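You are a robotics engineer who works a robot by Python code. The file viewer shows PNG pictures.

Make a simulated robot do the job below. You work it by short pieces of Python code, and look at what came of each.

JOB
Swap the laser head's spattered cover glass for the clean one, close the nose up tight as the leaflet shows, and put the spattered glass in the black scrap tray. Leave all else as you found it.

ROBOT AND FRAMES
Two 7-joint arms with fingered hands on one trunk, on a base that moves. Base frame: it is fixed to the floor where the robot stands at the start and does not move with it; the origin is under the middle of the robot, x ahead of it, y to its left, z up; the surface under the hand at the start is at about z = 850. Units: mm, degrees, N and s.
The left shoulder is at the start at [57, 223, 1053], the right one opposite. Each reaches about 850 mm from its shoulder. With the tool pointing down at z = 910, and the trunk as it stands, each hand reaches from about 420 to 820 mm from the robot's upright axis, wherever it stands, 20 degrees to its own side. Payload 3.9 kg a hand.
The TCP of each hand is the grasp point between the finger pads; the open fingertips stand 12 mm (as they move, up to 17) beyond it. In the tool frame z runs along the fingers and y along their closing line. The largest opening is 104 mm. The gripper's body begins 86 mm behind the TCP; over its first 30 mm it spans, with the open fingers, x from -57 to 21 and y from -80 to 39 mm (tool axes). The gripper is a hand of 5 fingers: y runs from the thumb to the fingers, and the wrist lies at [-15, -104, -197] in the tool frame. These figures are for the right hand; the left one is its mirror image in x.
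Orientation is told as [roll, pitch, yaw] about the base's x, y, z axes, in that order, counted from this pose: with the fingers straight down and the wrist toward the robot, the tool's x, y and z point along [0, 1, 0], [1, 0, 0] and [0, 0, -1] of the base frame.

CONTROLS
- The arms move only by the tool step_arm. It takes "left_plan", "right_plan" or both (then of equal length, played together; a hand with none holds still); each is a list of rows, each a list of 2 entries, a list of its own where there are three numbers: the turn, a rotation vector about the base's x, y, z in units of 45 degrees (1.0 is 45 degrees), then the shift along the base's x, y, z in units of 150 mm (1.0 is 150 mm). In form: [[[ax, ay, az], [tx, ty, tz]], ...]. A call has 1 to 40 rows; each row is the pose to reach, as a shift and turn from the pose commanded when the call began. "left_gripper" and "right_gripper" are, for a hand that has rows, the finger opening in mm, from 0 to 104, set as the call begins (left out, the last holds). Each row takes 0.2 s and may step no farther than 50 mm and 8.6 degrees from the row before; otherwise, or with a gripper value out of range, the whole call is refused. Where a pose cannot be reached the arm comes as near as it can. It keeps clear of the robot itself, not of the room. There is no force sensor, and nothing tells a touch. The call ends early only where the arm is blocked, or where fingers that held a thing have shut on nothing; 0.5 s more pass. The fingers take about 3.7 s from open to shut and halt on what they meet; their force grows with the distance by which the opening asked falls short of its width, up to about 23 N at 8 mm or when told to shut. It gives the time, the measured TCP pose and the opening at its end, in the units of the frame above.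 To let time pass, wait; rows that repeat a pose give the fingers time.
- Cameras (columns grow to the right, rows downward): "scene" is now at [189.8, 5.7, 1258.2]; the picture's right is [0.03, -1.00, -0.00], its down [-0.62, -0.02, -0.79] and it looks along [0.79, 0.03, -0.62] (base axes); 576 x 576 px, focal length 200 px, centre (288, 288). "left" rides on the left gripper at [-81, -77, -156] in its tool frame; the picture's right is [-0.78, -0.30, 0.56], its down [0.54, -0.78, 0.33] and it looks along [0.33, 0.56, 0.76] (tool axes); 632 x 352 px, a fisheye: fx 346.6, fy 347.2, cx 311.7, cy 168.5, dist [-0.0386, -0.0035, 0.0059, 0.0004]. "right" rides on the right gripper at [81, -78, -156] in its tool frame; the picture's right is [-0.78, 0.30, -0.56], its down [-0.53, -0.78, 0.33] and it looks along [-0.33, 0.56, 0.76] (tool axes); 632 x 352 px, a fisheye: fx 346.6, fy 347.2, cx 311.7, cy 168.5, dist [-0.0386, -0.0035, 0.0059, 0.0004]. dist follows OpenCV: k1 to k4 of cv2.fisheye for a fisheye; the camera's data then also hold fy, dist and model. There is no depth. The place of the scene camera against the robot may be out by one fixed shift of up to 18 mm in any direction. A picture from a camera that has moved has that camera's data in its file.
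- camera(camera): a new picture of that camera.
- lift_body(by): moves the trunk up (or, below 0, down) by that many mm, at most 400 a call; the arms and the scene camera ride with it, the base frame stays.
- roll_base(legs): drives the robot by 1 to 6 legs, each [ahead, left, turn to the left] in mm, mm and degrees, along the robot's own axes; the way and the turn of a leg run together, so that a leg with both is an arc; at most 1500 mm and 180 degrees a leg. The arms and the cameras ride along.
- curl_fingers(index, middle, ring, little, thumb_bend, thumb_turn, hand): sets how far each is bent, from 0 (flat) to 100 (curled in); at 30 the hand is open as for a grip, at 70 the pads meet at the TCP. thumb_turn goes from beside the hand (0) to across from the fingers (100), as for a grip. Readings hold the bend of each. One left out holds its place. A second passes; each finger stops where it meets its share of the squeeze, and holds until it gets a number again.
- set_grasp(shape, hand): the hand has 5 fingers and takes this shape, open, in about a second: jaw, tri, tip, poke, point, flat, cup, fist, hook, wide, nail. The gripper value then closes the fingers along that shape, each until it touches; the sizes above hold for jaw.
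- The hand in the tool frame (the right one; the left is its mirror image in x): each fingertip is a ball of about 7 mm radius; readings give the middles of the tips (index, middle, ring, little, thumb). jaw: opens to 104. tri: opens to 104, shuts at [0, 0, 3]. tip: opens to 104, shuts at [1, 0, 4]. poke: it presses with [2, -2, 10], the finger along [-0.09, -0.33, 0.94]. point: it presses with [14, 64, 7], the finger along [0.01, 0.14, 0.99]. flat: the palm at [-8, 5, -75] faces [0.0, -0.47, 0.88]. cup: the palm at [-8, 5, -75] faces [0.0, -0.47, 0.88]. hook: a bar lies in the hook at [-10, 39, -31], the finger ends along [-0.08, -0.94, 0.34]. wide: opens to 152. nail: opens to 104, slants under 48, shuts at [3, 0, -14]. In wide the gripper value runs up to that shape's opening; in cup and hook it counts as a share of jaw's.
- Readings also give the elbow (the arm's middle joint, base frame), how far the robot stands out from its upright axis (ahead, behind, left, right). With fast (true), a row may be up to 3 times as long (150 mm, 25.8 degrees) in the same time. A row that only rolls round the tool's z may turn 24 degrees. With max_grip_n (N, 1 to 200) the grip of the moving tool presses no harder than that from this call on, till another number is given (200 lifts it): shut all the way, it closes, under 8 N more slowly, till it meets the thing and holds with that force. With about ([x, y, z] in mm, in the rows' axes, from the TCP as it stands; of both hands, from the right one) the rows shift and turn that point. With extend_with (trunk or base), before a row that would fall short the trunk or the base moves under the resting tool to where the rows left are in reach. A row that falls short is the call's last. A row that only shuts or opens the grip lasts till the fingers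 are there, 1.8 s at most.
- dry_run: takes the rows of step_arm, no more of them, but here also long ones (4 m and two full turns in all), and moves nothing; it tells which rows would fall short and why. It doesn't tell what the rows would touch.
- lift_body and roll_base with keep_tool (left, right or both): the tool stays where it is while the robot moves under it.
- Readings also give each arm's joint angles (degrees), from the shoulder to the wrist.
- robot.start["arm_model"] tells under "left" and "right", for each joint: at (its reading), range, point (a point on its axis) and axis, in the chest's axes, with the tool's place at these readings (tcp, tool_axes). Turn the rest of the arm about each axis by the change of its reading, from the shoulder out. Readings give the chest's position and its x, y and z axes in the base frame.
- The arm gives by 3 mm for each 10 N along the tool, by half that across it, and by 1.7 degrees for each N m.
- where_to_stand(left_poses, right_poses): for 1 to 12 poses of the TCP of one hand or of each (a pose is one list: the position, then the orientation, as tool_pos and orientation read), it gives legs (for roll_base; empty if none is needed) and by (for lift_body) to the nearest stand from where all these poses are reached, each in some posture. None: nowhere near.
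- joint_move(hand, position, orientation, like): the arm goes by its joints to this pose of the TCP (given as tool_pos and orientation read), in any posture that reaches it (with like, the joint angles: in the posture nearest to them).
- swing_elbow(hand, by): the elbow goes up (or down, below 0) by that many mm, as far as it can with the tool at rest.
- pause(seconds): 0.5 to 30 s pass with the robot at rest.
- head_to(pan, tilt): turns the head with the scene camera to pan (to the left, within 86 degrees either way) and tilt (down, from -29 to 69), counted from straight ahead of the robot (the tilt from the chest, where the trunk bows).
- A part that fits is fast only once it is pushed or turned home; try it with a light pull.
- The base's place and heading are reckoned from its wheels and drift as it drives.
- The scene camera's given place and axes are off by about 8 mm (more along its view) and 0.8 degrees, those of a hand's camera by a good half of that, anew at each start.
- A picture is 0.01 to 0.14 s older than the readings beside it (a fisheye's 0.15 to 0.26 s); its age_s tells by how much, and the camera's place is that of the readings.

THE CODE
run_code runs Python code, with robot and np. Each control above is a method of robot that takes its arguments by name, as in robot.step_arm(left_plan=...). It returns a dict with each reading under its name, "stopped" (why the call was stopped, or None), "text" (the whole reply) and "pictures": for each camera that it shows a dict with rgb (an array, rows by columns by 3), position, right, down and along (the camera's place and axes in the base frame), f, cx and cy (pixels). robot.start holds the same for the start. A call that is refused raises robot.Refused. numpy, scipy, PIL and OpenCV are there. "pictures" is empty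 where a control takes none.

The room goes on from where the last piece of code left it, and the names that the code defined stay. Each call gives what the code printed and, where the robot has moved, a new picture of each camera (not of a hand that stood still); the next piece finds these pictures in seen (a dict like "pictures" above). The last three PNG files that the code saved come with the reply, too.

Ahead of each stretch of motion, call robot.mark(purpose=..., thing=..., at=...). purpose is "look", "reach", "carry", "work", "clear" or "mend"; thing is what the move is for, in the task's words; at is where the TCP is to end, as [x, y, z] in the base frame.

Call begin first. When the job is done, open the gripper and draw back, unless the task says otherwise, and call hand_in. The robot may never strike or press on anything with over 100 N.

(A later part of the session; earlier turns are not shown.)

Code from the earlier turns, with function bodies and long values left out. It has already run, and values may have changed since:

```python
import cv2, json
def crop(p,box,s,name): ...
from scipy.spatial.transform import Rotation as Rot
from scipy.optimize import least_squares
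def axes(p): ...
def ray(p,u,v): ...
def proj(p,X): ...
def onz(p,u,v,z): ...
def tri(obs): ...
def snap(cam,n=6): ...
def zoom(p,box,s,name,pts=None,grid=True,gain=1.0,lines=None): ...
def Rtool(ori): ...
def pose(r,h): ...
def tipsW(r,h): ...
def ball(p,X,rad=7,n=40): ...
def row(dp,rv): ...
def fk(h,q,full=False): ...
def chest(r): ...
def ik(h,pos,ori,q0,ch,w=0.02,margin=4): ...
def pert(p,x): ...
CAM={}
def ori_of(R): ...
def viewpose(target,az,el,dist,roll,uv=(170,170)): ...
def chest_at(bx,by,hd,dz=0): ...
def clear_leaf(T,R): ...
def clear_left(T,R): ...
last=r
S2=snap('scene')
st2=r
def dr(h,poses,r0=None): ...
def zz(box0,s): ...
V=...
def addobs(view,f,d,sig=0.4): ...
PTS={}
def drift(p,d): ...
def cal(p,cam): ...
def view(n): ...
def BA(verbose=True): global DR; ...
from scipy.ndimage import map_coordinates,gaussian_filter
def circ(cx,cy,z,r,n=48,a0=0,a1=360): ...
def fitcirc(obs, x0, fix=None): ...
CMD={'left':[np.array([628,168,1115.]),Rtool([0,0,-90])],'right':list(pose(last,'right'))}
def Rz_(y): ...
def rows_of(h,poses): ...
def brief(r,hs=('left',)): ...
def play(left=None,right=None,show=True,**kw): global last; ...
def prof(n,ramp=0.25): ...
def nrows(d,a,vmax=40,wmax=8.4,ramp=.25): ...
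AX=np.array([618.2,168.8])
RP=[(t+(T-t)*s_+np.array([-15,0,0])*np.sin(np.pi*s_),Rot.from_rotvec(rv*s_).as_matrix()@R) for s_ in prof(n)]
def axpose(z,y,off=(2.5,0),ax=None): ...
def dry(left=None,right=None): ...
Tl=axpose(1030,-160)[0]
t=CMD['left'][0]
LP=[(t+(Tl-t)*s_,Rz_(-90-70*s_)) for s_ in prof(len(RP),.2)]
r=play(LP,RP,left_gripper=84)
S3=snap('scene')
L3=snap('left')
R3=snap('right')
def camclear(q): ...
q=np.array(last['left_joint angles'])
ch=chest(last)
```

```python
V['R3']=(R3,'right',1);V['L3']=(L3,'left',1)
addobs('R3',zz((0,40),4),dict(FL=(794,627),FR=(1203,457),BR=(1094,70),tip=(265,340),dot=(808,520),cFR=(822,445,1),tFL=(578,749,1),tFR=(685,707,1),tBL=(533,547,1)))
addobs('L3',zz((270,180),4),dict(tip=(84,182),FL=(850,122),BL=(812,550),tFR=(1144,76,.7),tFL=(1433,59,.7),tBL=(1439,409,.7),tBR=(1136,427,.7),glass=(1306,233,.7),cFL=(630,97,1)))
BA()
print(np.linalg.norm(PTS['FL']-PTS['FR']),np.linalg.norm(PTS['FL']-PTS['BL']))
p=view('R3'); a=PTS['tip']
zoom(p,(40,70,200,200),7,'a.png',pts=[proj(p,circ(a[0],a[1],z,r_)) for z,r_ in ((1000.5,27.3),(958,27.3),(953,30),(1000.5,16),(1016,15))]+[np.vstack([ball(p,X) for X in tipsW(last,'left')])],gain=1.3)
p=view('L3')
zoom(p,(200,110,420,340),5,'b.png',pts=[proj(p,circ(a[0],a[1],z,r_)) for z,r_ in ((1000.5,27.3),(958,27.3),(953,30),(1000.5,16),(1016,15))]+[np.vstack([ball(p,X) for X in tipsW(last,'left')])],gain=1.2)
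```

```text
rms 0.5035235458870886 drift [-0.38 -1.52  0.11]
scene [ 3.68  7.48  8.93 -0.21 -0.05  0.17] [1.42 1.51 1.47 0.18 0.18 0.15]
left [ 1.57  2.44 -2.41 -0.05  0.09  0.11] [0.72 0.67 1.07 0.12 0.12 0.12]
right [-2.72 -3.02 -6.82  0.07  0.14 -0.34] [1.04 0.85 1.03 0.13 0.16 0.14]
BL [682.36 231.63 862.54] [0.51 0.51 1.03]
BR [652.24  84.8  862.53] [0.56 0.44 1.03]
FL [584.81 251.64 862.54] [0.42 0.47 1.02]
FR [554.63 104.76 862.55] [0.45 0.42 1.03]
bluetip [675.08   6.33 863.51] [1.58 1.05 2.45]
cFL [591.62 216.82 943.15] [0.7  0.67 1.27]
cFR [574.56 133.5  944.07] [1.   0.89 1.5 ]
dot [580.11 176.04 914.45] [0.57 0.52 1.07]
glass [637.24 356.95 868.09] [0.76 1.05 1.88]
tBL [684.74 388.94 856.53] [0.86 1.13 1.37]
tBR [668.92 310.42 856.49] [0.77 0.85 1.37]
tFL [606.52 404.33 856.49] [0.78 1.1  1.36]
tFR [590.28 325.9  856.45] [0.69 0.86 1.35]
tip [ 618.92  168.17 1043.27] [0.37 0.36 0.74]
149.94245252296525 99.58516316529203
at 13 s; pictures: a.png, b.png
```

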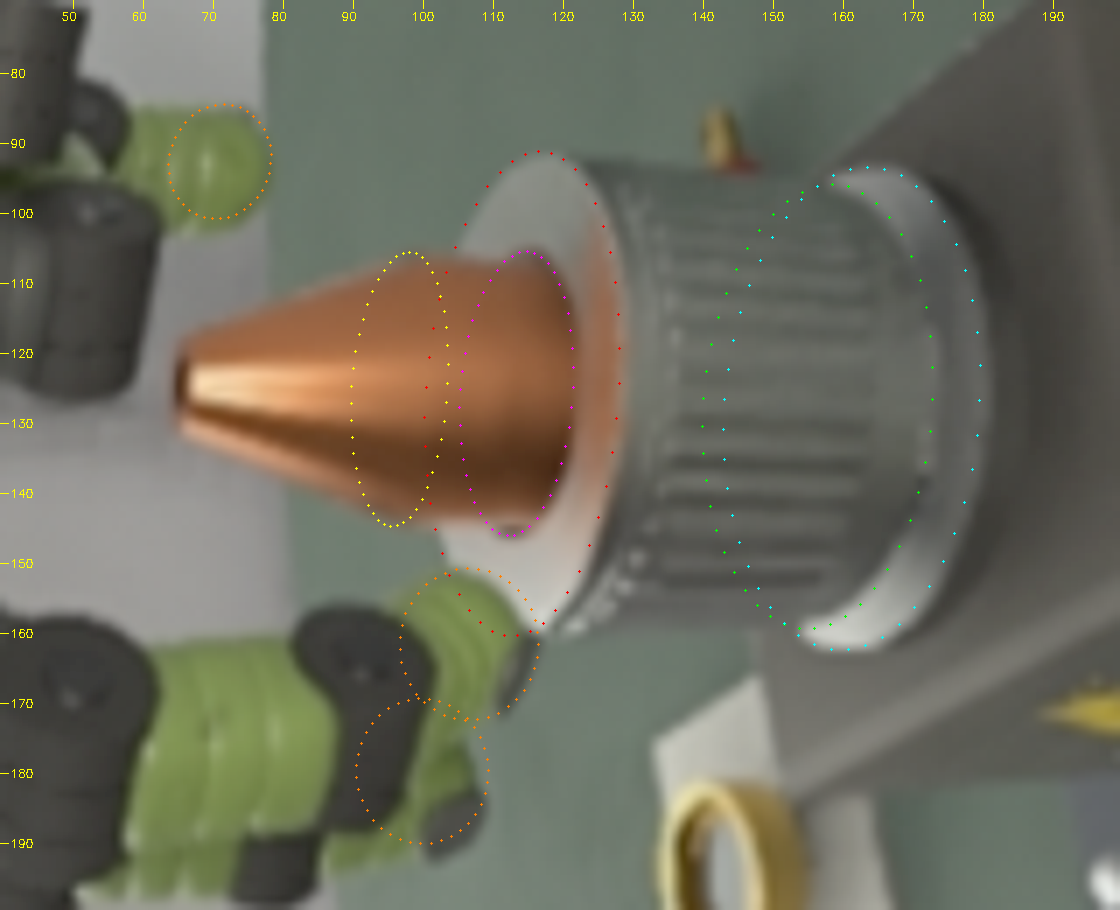

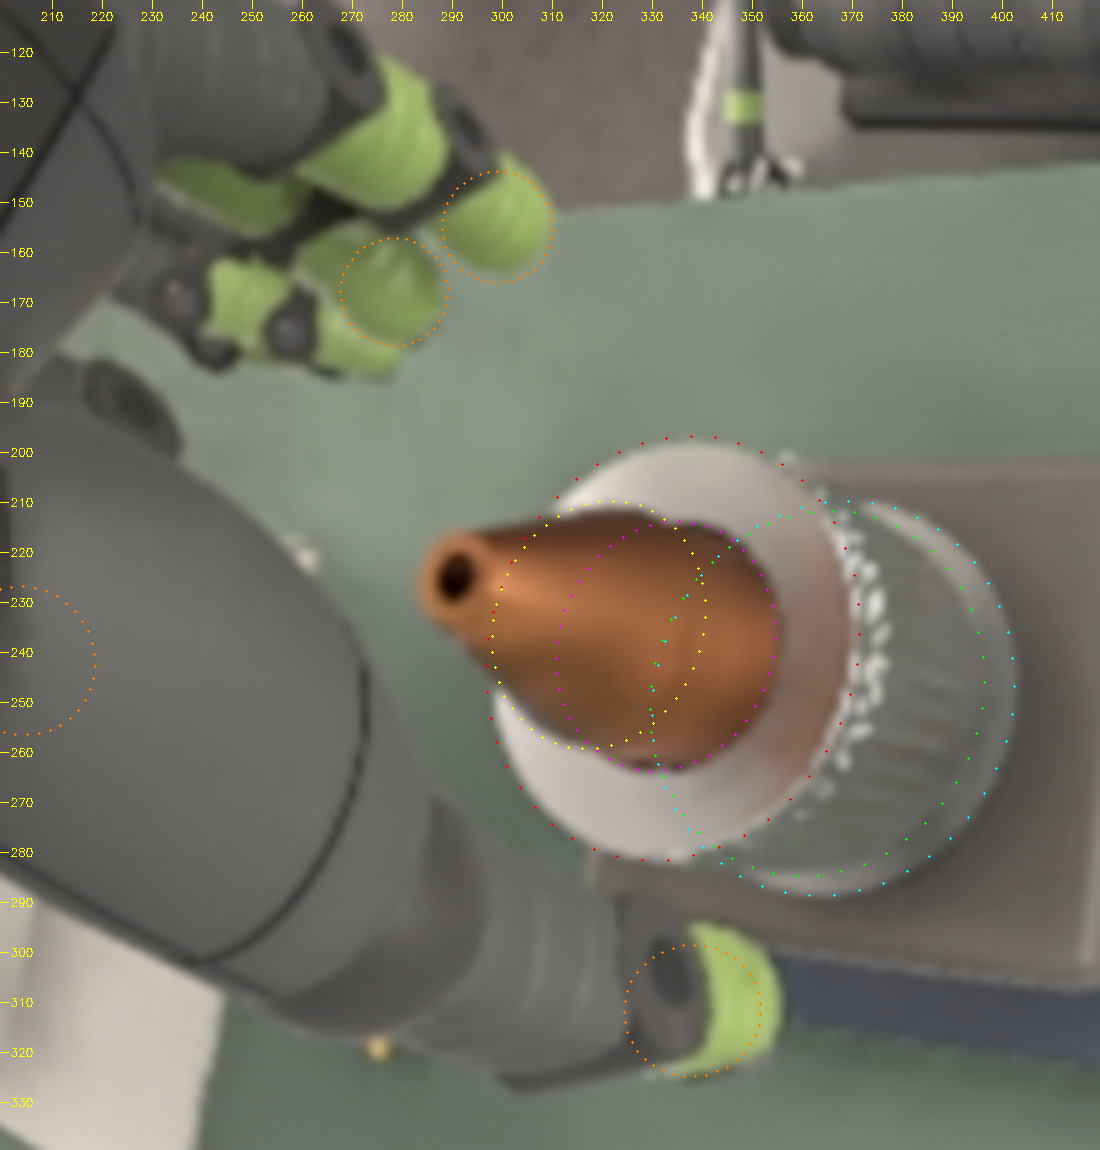

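```python
AX=np.array([618.8,168.2])
p=cal(S2,'scene'); t,R=pose(st2,'left')
zoom(p,(0,120,160,280),7,'a.png',pts=[proj(p,circ(t[0],t[1],t[2]+z,r_)) for z,r_ in ((58,5),(30,14),(14,27),(70,5))],gain=1.8)
```

```text
at 13 s; pictures: a.png
```

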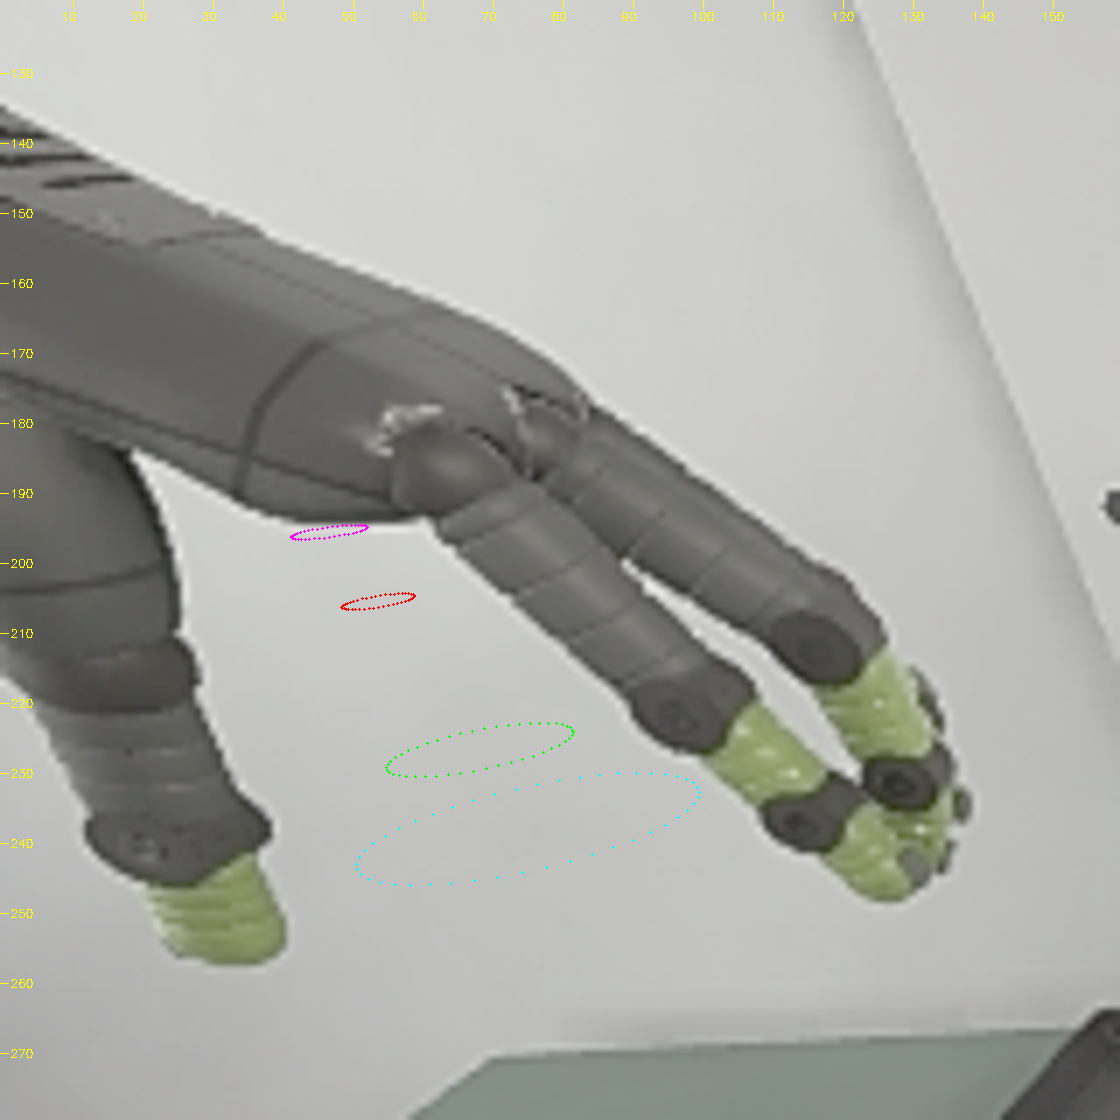

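```python
def A(z,y,off=(0,0),ax=None): return axpose(z,y,off,ax)
def lin(p0,p1,vmax=25,ramp=.3,n=None,wmax=8.4):
    rv=Rot.from_matrix(p1[1]@p0[1].T).as_rotvec(); n=n or nrows(np.linalg.norm(p1[0]-p0[0]),np.degrees(np.linalg.norm(rv)),vmax,wmax,ramp)
    return [(p0[0]+(p1[0]-p0[0])*s_,Rot.from_rotvec(rv*s_).as_matrix()@p0[1]) for s_ in prof(n,ramp)]
def cur(): return (CMD['left'][0].copy(),CMD['left'][1].copy())
def mark(purpose,thing,at): robot.mark(purpose=purpose,thing=thing,at=[round(float(v),1) for v in at])
NUT="knurled nut of the laser head's nose"
g=A(986,-160); mark('reach',NUT,g[0])
play(lin(cur(),g,vmax=16),left_gripper=72)
play([g],left_gripper=42)
R4=snap('right');L4=snap('left'); st4=last
p=cal(R4,'right'); zoom(p,(40,70,200,200),7,'a.png',pts=[proj(p,circ(*AX,z,r_)) for z,r_ in ((999.5,27.3),(957,27.3),(952,30))],gain=1.3)
```

```text
t 14.0 stopped: None
  left [620.0, 168.3, 984.7] [0.1, -0.1, -160.0] cmd [618.8 168.2 986. ] gap 71.0 tri bend [42.0, 43.0, 95.0, 96.0, 43.0, 99.0]
   tips [[-9.9, 42.8, 4.1], [7.3, 43.5, 4.5], [25.5, -7.2, -55.0], [35.9, -7.7, -61.4], [0.0, -44.1, 2.5]] q [129.6, 51.4, -113.6, 78.2, 142.1, -110.1, -110.7]
t 15.4 stopped: None
  left [620.1, 168.6, 985.0] [0.1, 0.0, -160.0] cmd [618.8 168.2 986. ] gap 43.5 tri bend [52.0, 52.0, 99.0, 100.0, 55.0, 100.0]
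   tips [[-8.9, 30.2, 3.4], [9.6, 30.6, 3.7], [25.9, -7.2, -61.9], [36.1, -6.6, -67.9], [0.1, -31.0, 2.9]] q [129.6, 51.4, -113.6, 78.2, 142.1, -110.1, -110.7]
at 15 s; pictures: scene, left, a.png
```

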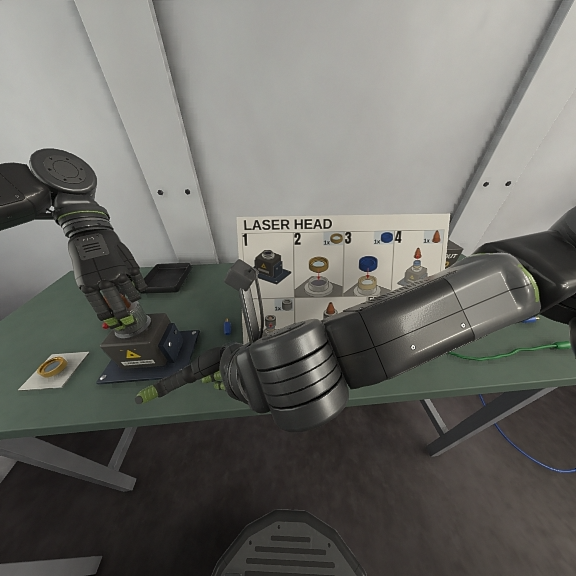

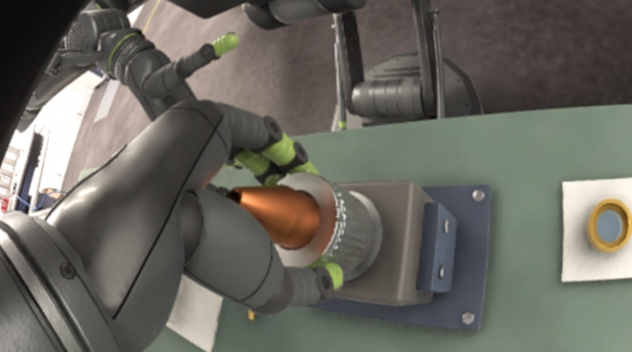

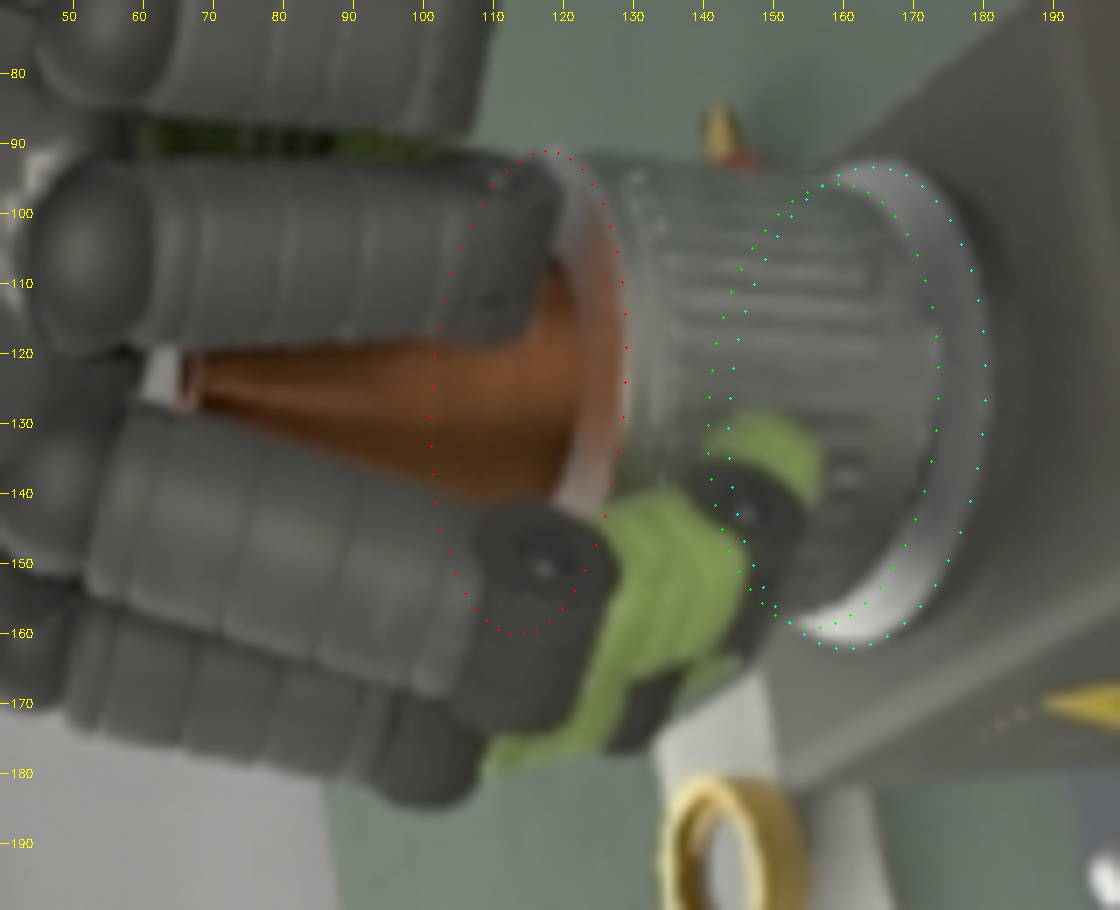

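```python
def turn(y0,y1,z0,z1,wmax=12,off=(0,0)):
    n=nrows(0,y1-y0,wmax=wmax,ramp=.15)
    return [A(z0+(z1-z0)*s_,y0+(y1-y0)*s_,off) for s_ in prof(n,.15)]
P_=[cur()]*2+turn(-160,90,986,987.5,wmax=8.4); print(len(P_),dry(P_))
mark('work',NUT,P_[-1][0])
play(P_,left_gripper=30)
R5=snap('right');L5=snap('left'); st5=last
p=cal(R5,'right'); zoom(p,(40,70,200,200),7,'a.png',pts=[proj(p,circ(*AX,z,r_)) for z,r_ in ((999.5,27.3),(957,27.3),(952,30))],gain=1.3)
```

```text
37 every row is in reach
t 23.2 stopped: None
  left [619.7, 168.2, 985.6] [0.3, 0.0, 90.0] cmd [618.8 168.2 987.5] gap 40.6 tri bend [52.0, 53.0, 100.0, 100.0, 55.0, 100.0]
   tips [[-9.1, 29.9, 4.7], [8.6, 29.9, 3.5], [24.3, -3.7, -64.5], [36.8, -6.2, -69.6], [0.1, -31.0, 2.9]] q [146.7, 38.8, -129.8, 102.6, 108.0, -111.9, 154.0]
at 23 s; pictures: scene, left, a.png
```

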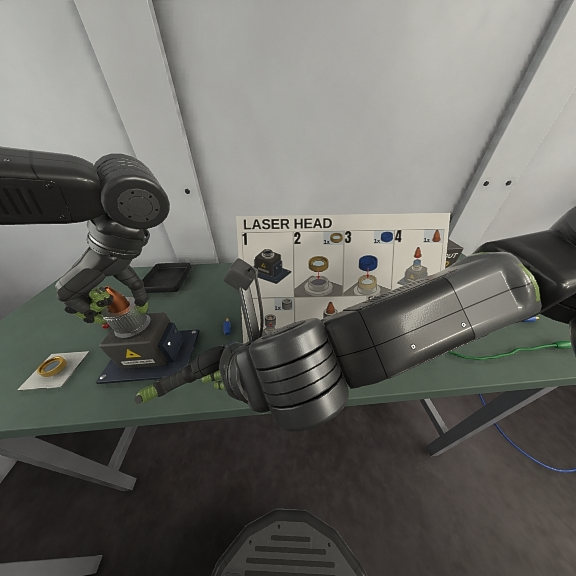

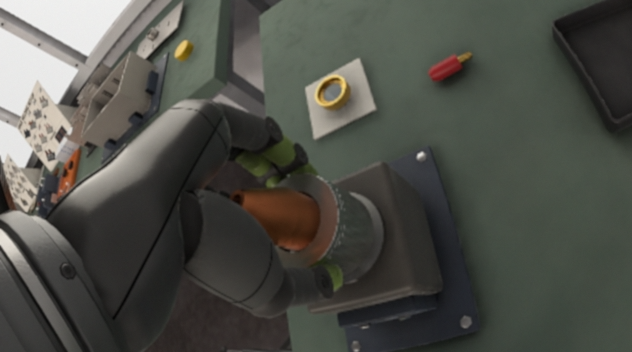

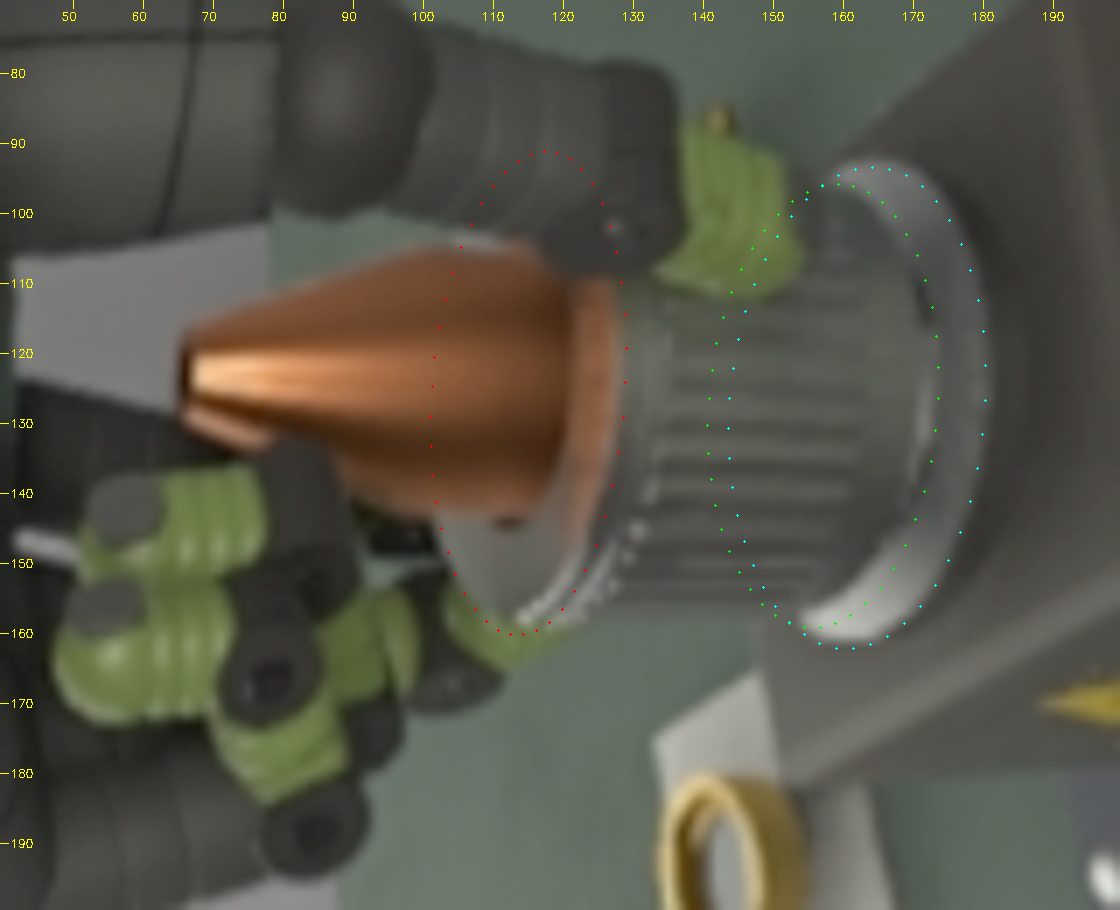

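```python
def rview(name='a.png',circs=(),box=(40,70,200,200),s=7,extra=None):
    p0=snap('right'); p=cal(p0,'right')
    zoom(p,box,s,name,pts=[proj(p,circ(*AX,z,r_)) for z,r_ in circs]+(extra or []),gain=1.3); return p0
g=A(992.5,90); g=(g[0]+[-.7,0,0],g[1]); mark('work',NUT,g[0])
play(lin(cur(),g,n=2))
R6=rview(circs=((999.5,27.3),(957,27.3),(952,30))); L6=snap('left')
```

```text
t 23.8 stopped: None
  left [619.0, 166.5, 987.7] [0.5, 0.1, 90.0] cmd [618.1 168.2 992.5] gap 40.7 tri bend [52.0, 53.0, 100.0, 100.0, 55.0, 100.0]
   tips [[-9.1, 29.9, 4.7], [8.6, 29.9, 3.5], [24.3, -3.7, -64.5], [36.8, -6.2, -69.6], [0.1, -31.0, 2.9]] q [146.8, 38.7, -129.7, 102.7, 108.3, -112.0, 154.1]
at 24 s; pictures: scene, a.png
```

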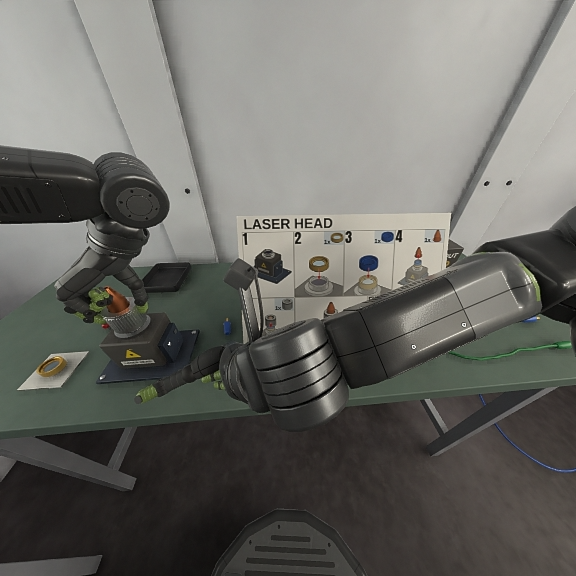

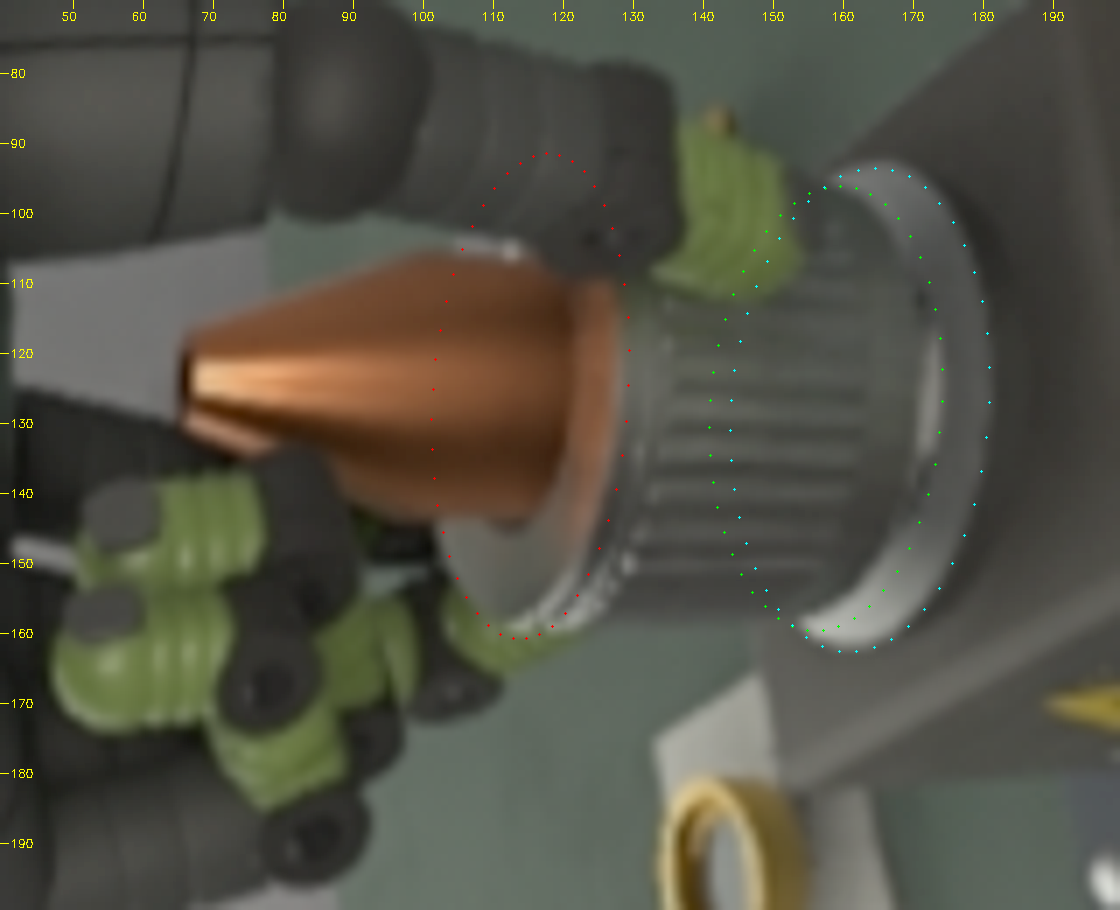

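```python
g=A(987.5,90); mark('reach',NUT,A(987.5,-105)[0])
play([g],left_gripper=66,show=False)
print(last['left_finger_gap'],last['left_tool_pos'])
if last['left_finger_gap']<60: play([g],left_gripper=66)
P_=turn(90,-105,987.5,987.5,wmax=18); print(len(P_),dry(P_))
play(P_)
R7=rview('b.png',circs=((999.5,27.3),(957,27.3),(952,30))); L7=snap('left'); st7=last
play([cur()],left_gripper=30)
P_=turn(-105,15,987.5,991,wmax=11); mark('work',NUT,P_[-1][0])
play(P_)
R8=rview(circs=((999.5,27.3),(957,27.3),(952,30))); L8=snap('left'); st8=last
```

```text
49.6 [617.8, 166.9, 987.7]
t 25.3 stopped: None
  left [618.0, 166.8, 987.3] [0.2, 0.1, 89.7] cmd [618.8 168.2 987.5] gap 66.9 tri bend [44.0, 44.0, 97.0, 97.0, 44.0, 99.0]
   tips [[-8.8, 40.6, 3.1], [8.0, 40.8, 3.4], [24.7, -5.6, -58.4], [36.0, -8.3, -63.3], [-0.4, -42.1, 2.8]] q [146.7, 38.9, -129.6, 102.7, 108.0, -112.0, 154.0]
13 every row is in reach
t 28.3 stopped: None
  left [619.7, 168.3, 987.7] [-0.3, -0.3, -105.2] cmd [618.8 168.2 987.5] gap 66.4 tri bend [44.0, 44.0, 95.0, 96.0, 45.0, 99.0]
   tips [[-8.8, 40.6, 3.1], [8.0, 40.8, 3.4], [24.6, -7.3, -55.9], [35.8, -7.7, -61.4], [0.0, -41.0, 3.0]] q [133.9, 68.4, -110.3, 93.6, 135.9, -83.3, -61.6]
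t 29.7 stopped: None
  left [618.8, 168.0, 987.0] [-0.4, -0.2, -105.0] cmd [618.8 168.2 987.5] gap 42.6 tri bend [52.0, 53.0, 99.0, 100.0, 55.0, 100.0]
   tips [[-8.9, 29.2, 3.7], [9.2, 28.3, 4.0], [24.1, -7.4, -61.2], [35.0, -8.0, -67.3], [0.4, -31.4, 3.6]] q [133.9, 68.4, -110.4, 93.6, 135.7, -83.2, -61.3]
t 32.7 stopped: None
  left [618.6, 169.3, 988.2] [-0.2, 0.2, 14.9] cmd [618.8 168.2 991. ] gap 40.8 tri bend [52.0, 53.0, 100.0, 100.0, 55.0, 100.0]
   tips [[-8.9, 29.2, 3.7], [8.3, 29.9, 4.0], [24.8, -4.0, -66.5], [36.9, -6.1, -70.0], [0.4, -31.4, 3.6]] q [148.9, 64.3, -118.4, 126.3, 79.0, -92.0, 88.8]
at 33 s; pictures: scene, left, b.png, a.png
```

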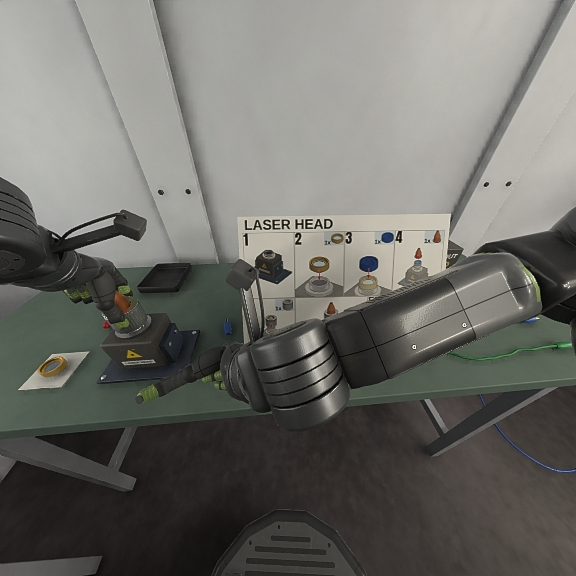

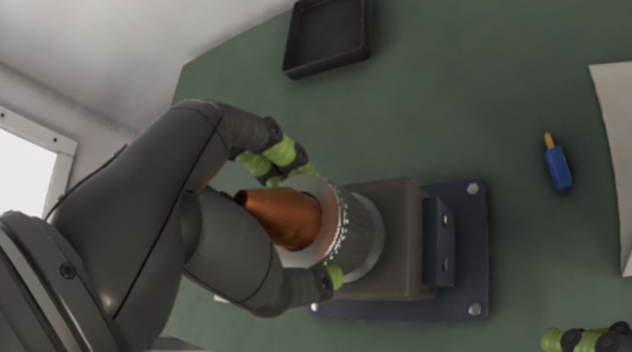

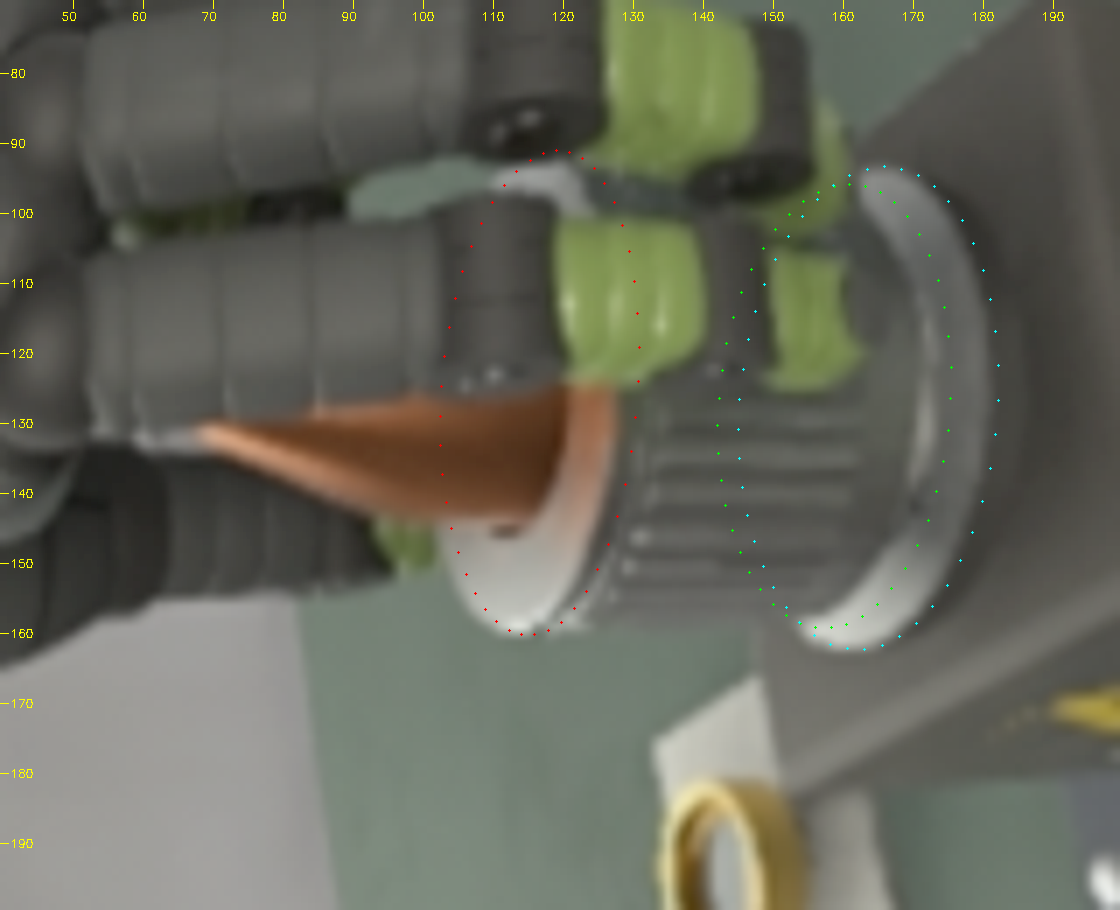

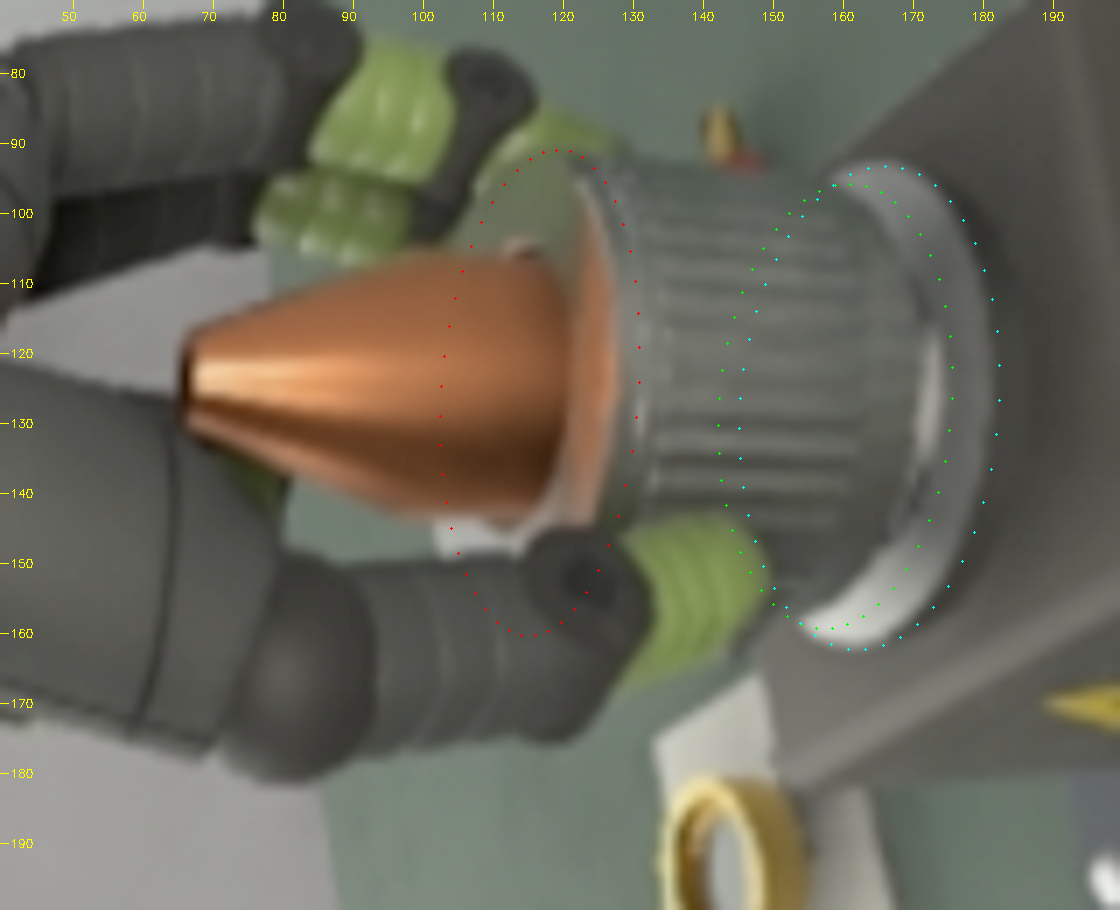

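```python
RV=view('R3')
def gray(p): return cv2.cvtColor(p['rgb'],cv2.COLOR_RGB2GRAY).astype(np.float32)
def regR(p):
    a=gray(R3);b=gray(p); m=np.zeros(a.shape,np.uint8); m[45:205,188:315]=1
    W=np.eye(2,3,dtype=np.float32)
    fa=a-gaussian_filter(a,6); fb=b-gaussian_filter(b,6)
    try: cc,W=cv2.findTransformECC(fa,fb,W,cv2.MOTION_TRANSLATION,(3,100,1e-6),m,3)
    except Exception as e: print('reg fail')
    return W[:,2]
def RC(p):
    d=regR(p); q=dict(RV); q['rgb']=cv2.warpAffine(p['rgb'],np.float32([[1,0,-d[0]],[0,1,-d[1]]]),(632,352),flags=cv2.INTER_CUBIC); q['d']=d; return q
import matplotlib; matplotlib.use('Agg')
```

```text
Traceback (most recent call last):
  File "code27", line 13, in <module>
    import matplotlib; matplotlib.use('Agg')
    ^^^^^^^^^^^^^^^^^
ModuleNotFoundError: No module named 'matplotlib'
at 33 s; pictures: none, as the robot has not moved
```

```python
strips=[]
for n,p in (('R3',R3),('R4',R4),('R5',R5),('R6',R6),('R7',R7),('R8',R8)):
    q=RC(p); print(n,q['d']); strips.append(q['rgb'][122:140,105:190])
im=np.vstack(strips); zoom(im,(0,0,im.shape[1],im.shape[0]),11,'a.png',gain=1.4)
im=np.vstack([np.hstack([p['rgb'][160:300,225:395] for p in ps]) for ps in ((L4,L5),(L6,L8))]); zoom(im,(0,0,im.shape[1],im.shape[0]),4,'b.png',gain=1.3,grid=False)
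```

```text
R3 [-0. -0.]
R4 [-0.29 -0.87]
R5 [-0.42 -1.16]
R6 [-0.2  -0.65]
R7 [-0.57 -0.2 ]
R8 [-0.16 -0.7 ]
at 33 s; pictures: a.png, b.png
```

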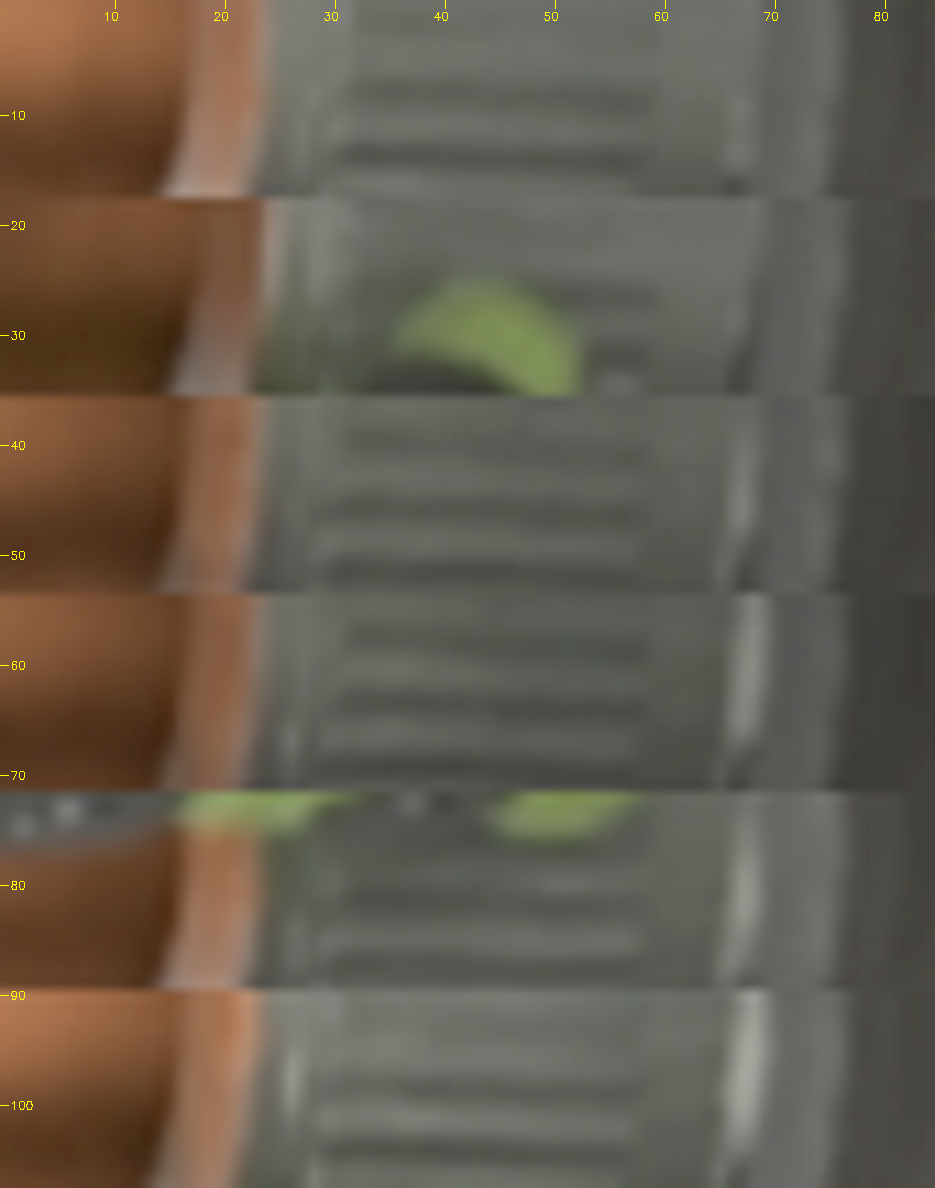

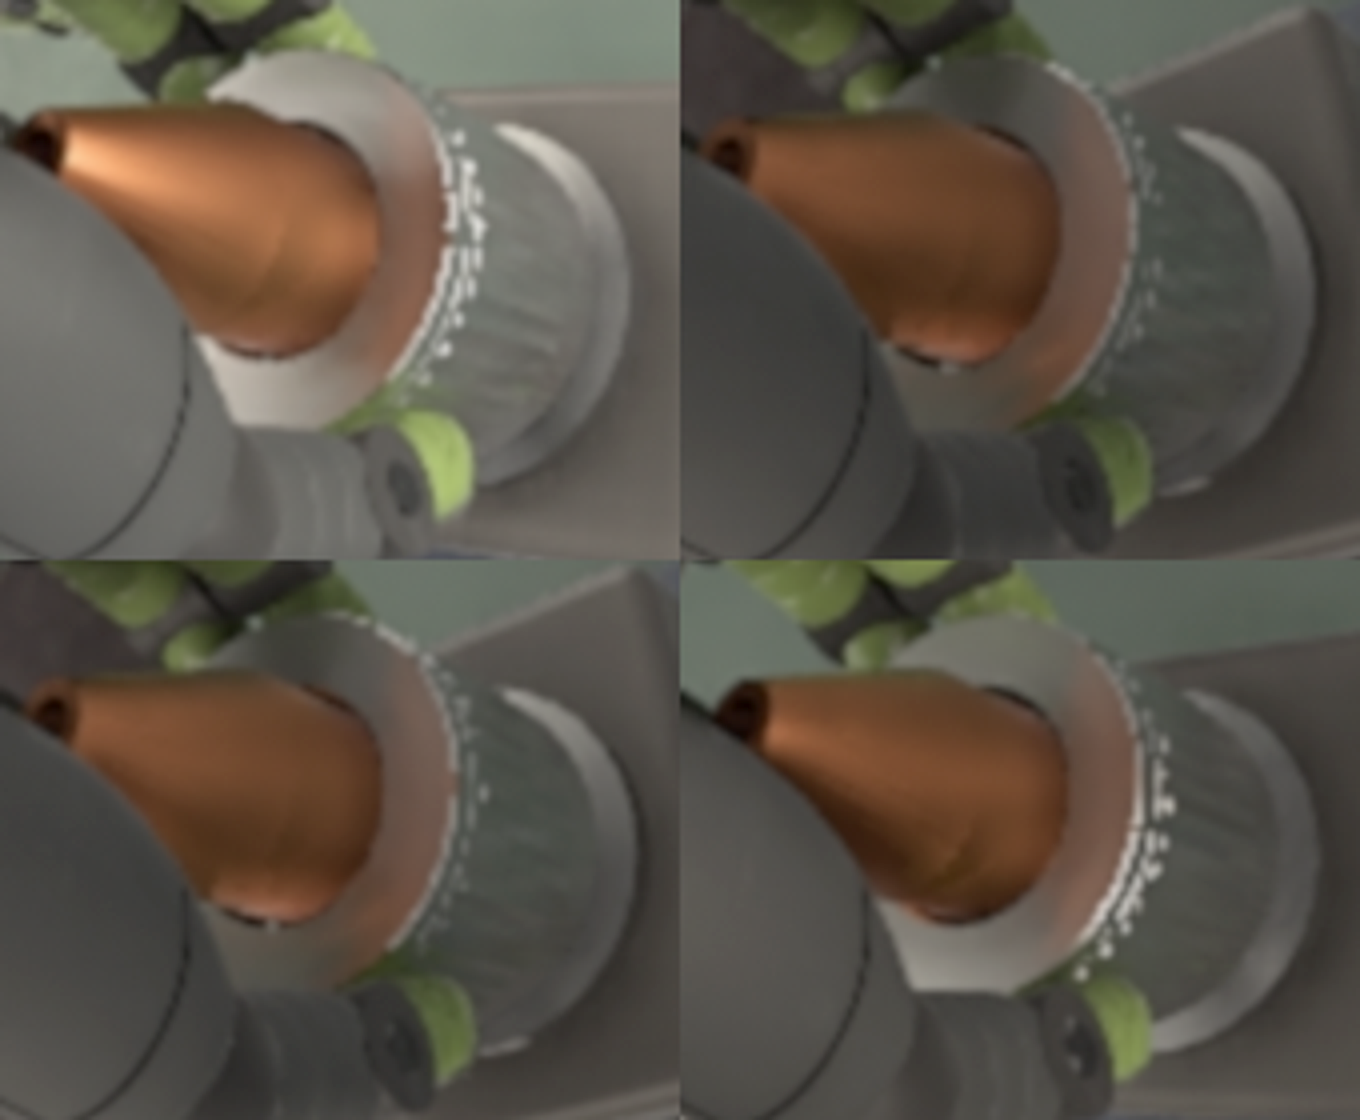

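```python
def rview(name='a.png',circs=(),box=(40,70,200,200),s=7,extra=None,gain=1.3):
    p0=snap('right'); p=RC(p0)
    zoom(p,box,s,name,pts=[proj(p,circ(*AX,z,r_)) for z,r_ in circs]+(extra or []),gain=gain); return p
NC=((999.5,27.3),(957,27.3),(952,30))
P_=turn(15,95,991,992.5,wmax=11); mark('work',NUT,P_[-1][0]); print(dry(P_))
play(P_)
R9=rview(circs=NC); L9=snap('left'); st9=last
```

```text
every row is in reach
t 35.1 stopped: None
  left [617.5, 167.1, 988.3] [0.1, 0.1, 94.9] cmd [618.8 168.2 992.5] gap 40.9 tri bend [52.0, 53.0, 100.0, 100.0, 55.0, 100.0]
   tips [[-8.9, 29.2, 3.7], [8.9, 29.2, 3.6], [24.8, -4.0, -66.5], [36.9, -6.1, -70.0], [-0.3, -30.9, 2.8]] q [146.7, 37.7, -130.9, 100.8, 110.9, -112.3, 157.7]
at 35 s; pictures: scene, left, a.png
```

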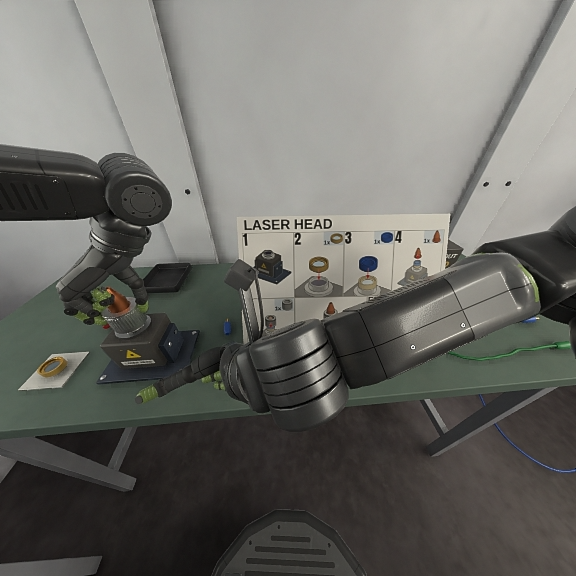

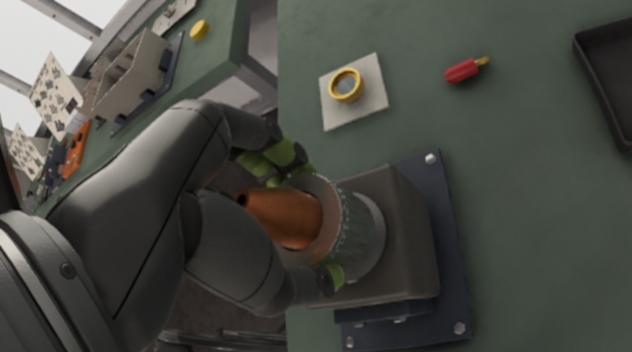

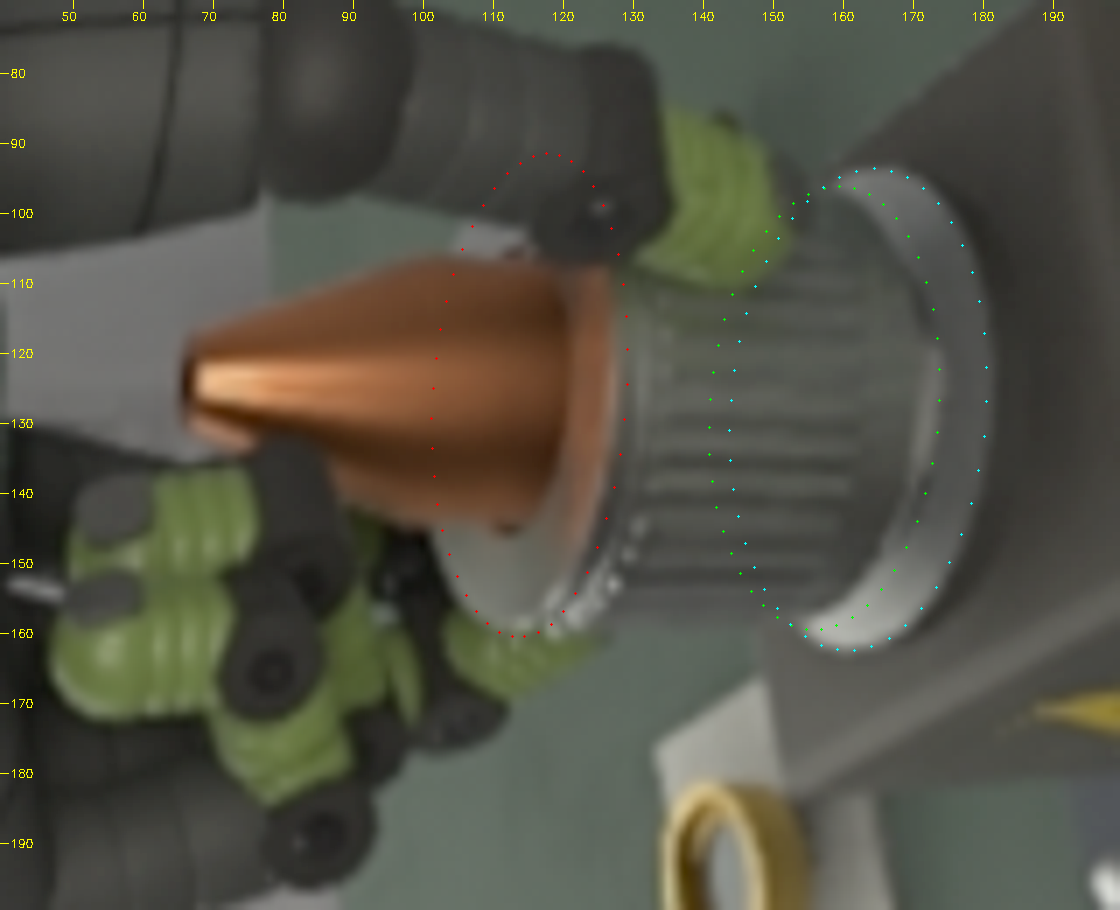

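```python
mark('reach',NUT,A(988,-105)[0])
play([cur()],left_gripper=66,show=False); print(last['left_finger_gap'],last['left_tool_pos'])
assert last['left_finger_gap']>60
play(turn(95,-105,992.5,988,wmax=18))
R10=rview('b.png',circs=NC); L10=snap('left'); st10=last
play([cur()],left_gripper=30)
P_=turn(-105,15,988,993,wmax=11); mark('work',NUT,P_[-1][0])
play(P_)
R11=rview(circs=NC); L11=snap('left'); st11=last
```

```text
66.7 [618.3, 166.6, 992.0]
t 39.9 stopped: None
  left [619.7, 168.4, 987.8] [-0.1, -0.4, -105.2] cmd [618.8 168.2 988. ] gap 66.2 tri bend [44.0, 45.0, 95.0, 96.0, 45.0, 99.0]
   tips [[-9.2, 39.6, 3.5], [8.9, 40.0, 4.3], [25.0, -7.0, -54.9], [36.6, -8.2, -61.6], [0.0, -40.5, 2.8]] q [133.5, 68.7, -109.7, 94.0, 135.5, -83.2, -61.2]
t 41.2 stopped: None
  left [618.1, 168.8, 987.7] [-0.1, -0.2, -104.8] cmd [618.8 168.2 988. ] gap 42.9 tri bend [53.0, 53.0, 99.0, 100.0, 55.0, 100.0]
   tips [[-9.3, 29.9, 3.7], [9.2, 28.9, 3.9], [24.1, -6.6, -60.9], [36.0, -8.5, -66.9], [0.6, -32.0, 2.5]] q [133.5, 68.7, -109.8, 94.1, 135.4, -83.1, -61.0]
t 44.4 stopped: None
  left [618.3, 168.7, 988.8] [-0.1, 0.0, 15.1] cmd [618.8 168.2 993. ] gap 41.2 tri bend [52.0, 53.0, 100.0, 100.0, 55.0, 100.0]
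   tips [[-9.3, 29.9, 3.7], [7.6, 28.9, 4.1], [24.8, -3.5, -65.6], [36.9, -5.9, -71.2], [-1.0, -30.7, 2.9]] q [147.3, 64.6, -116.2, 126.2, 78.6, -93.2, 88.6]
at 44 s; pictures: scene, left, b.png, a.png
```

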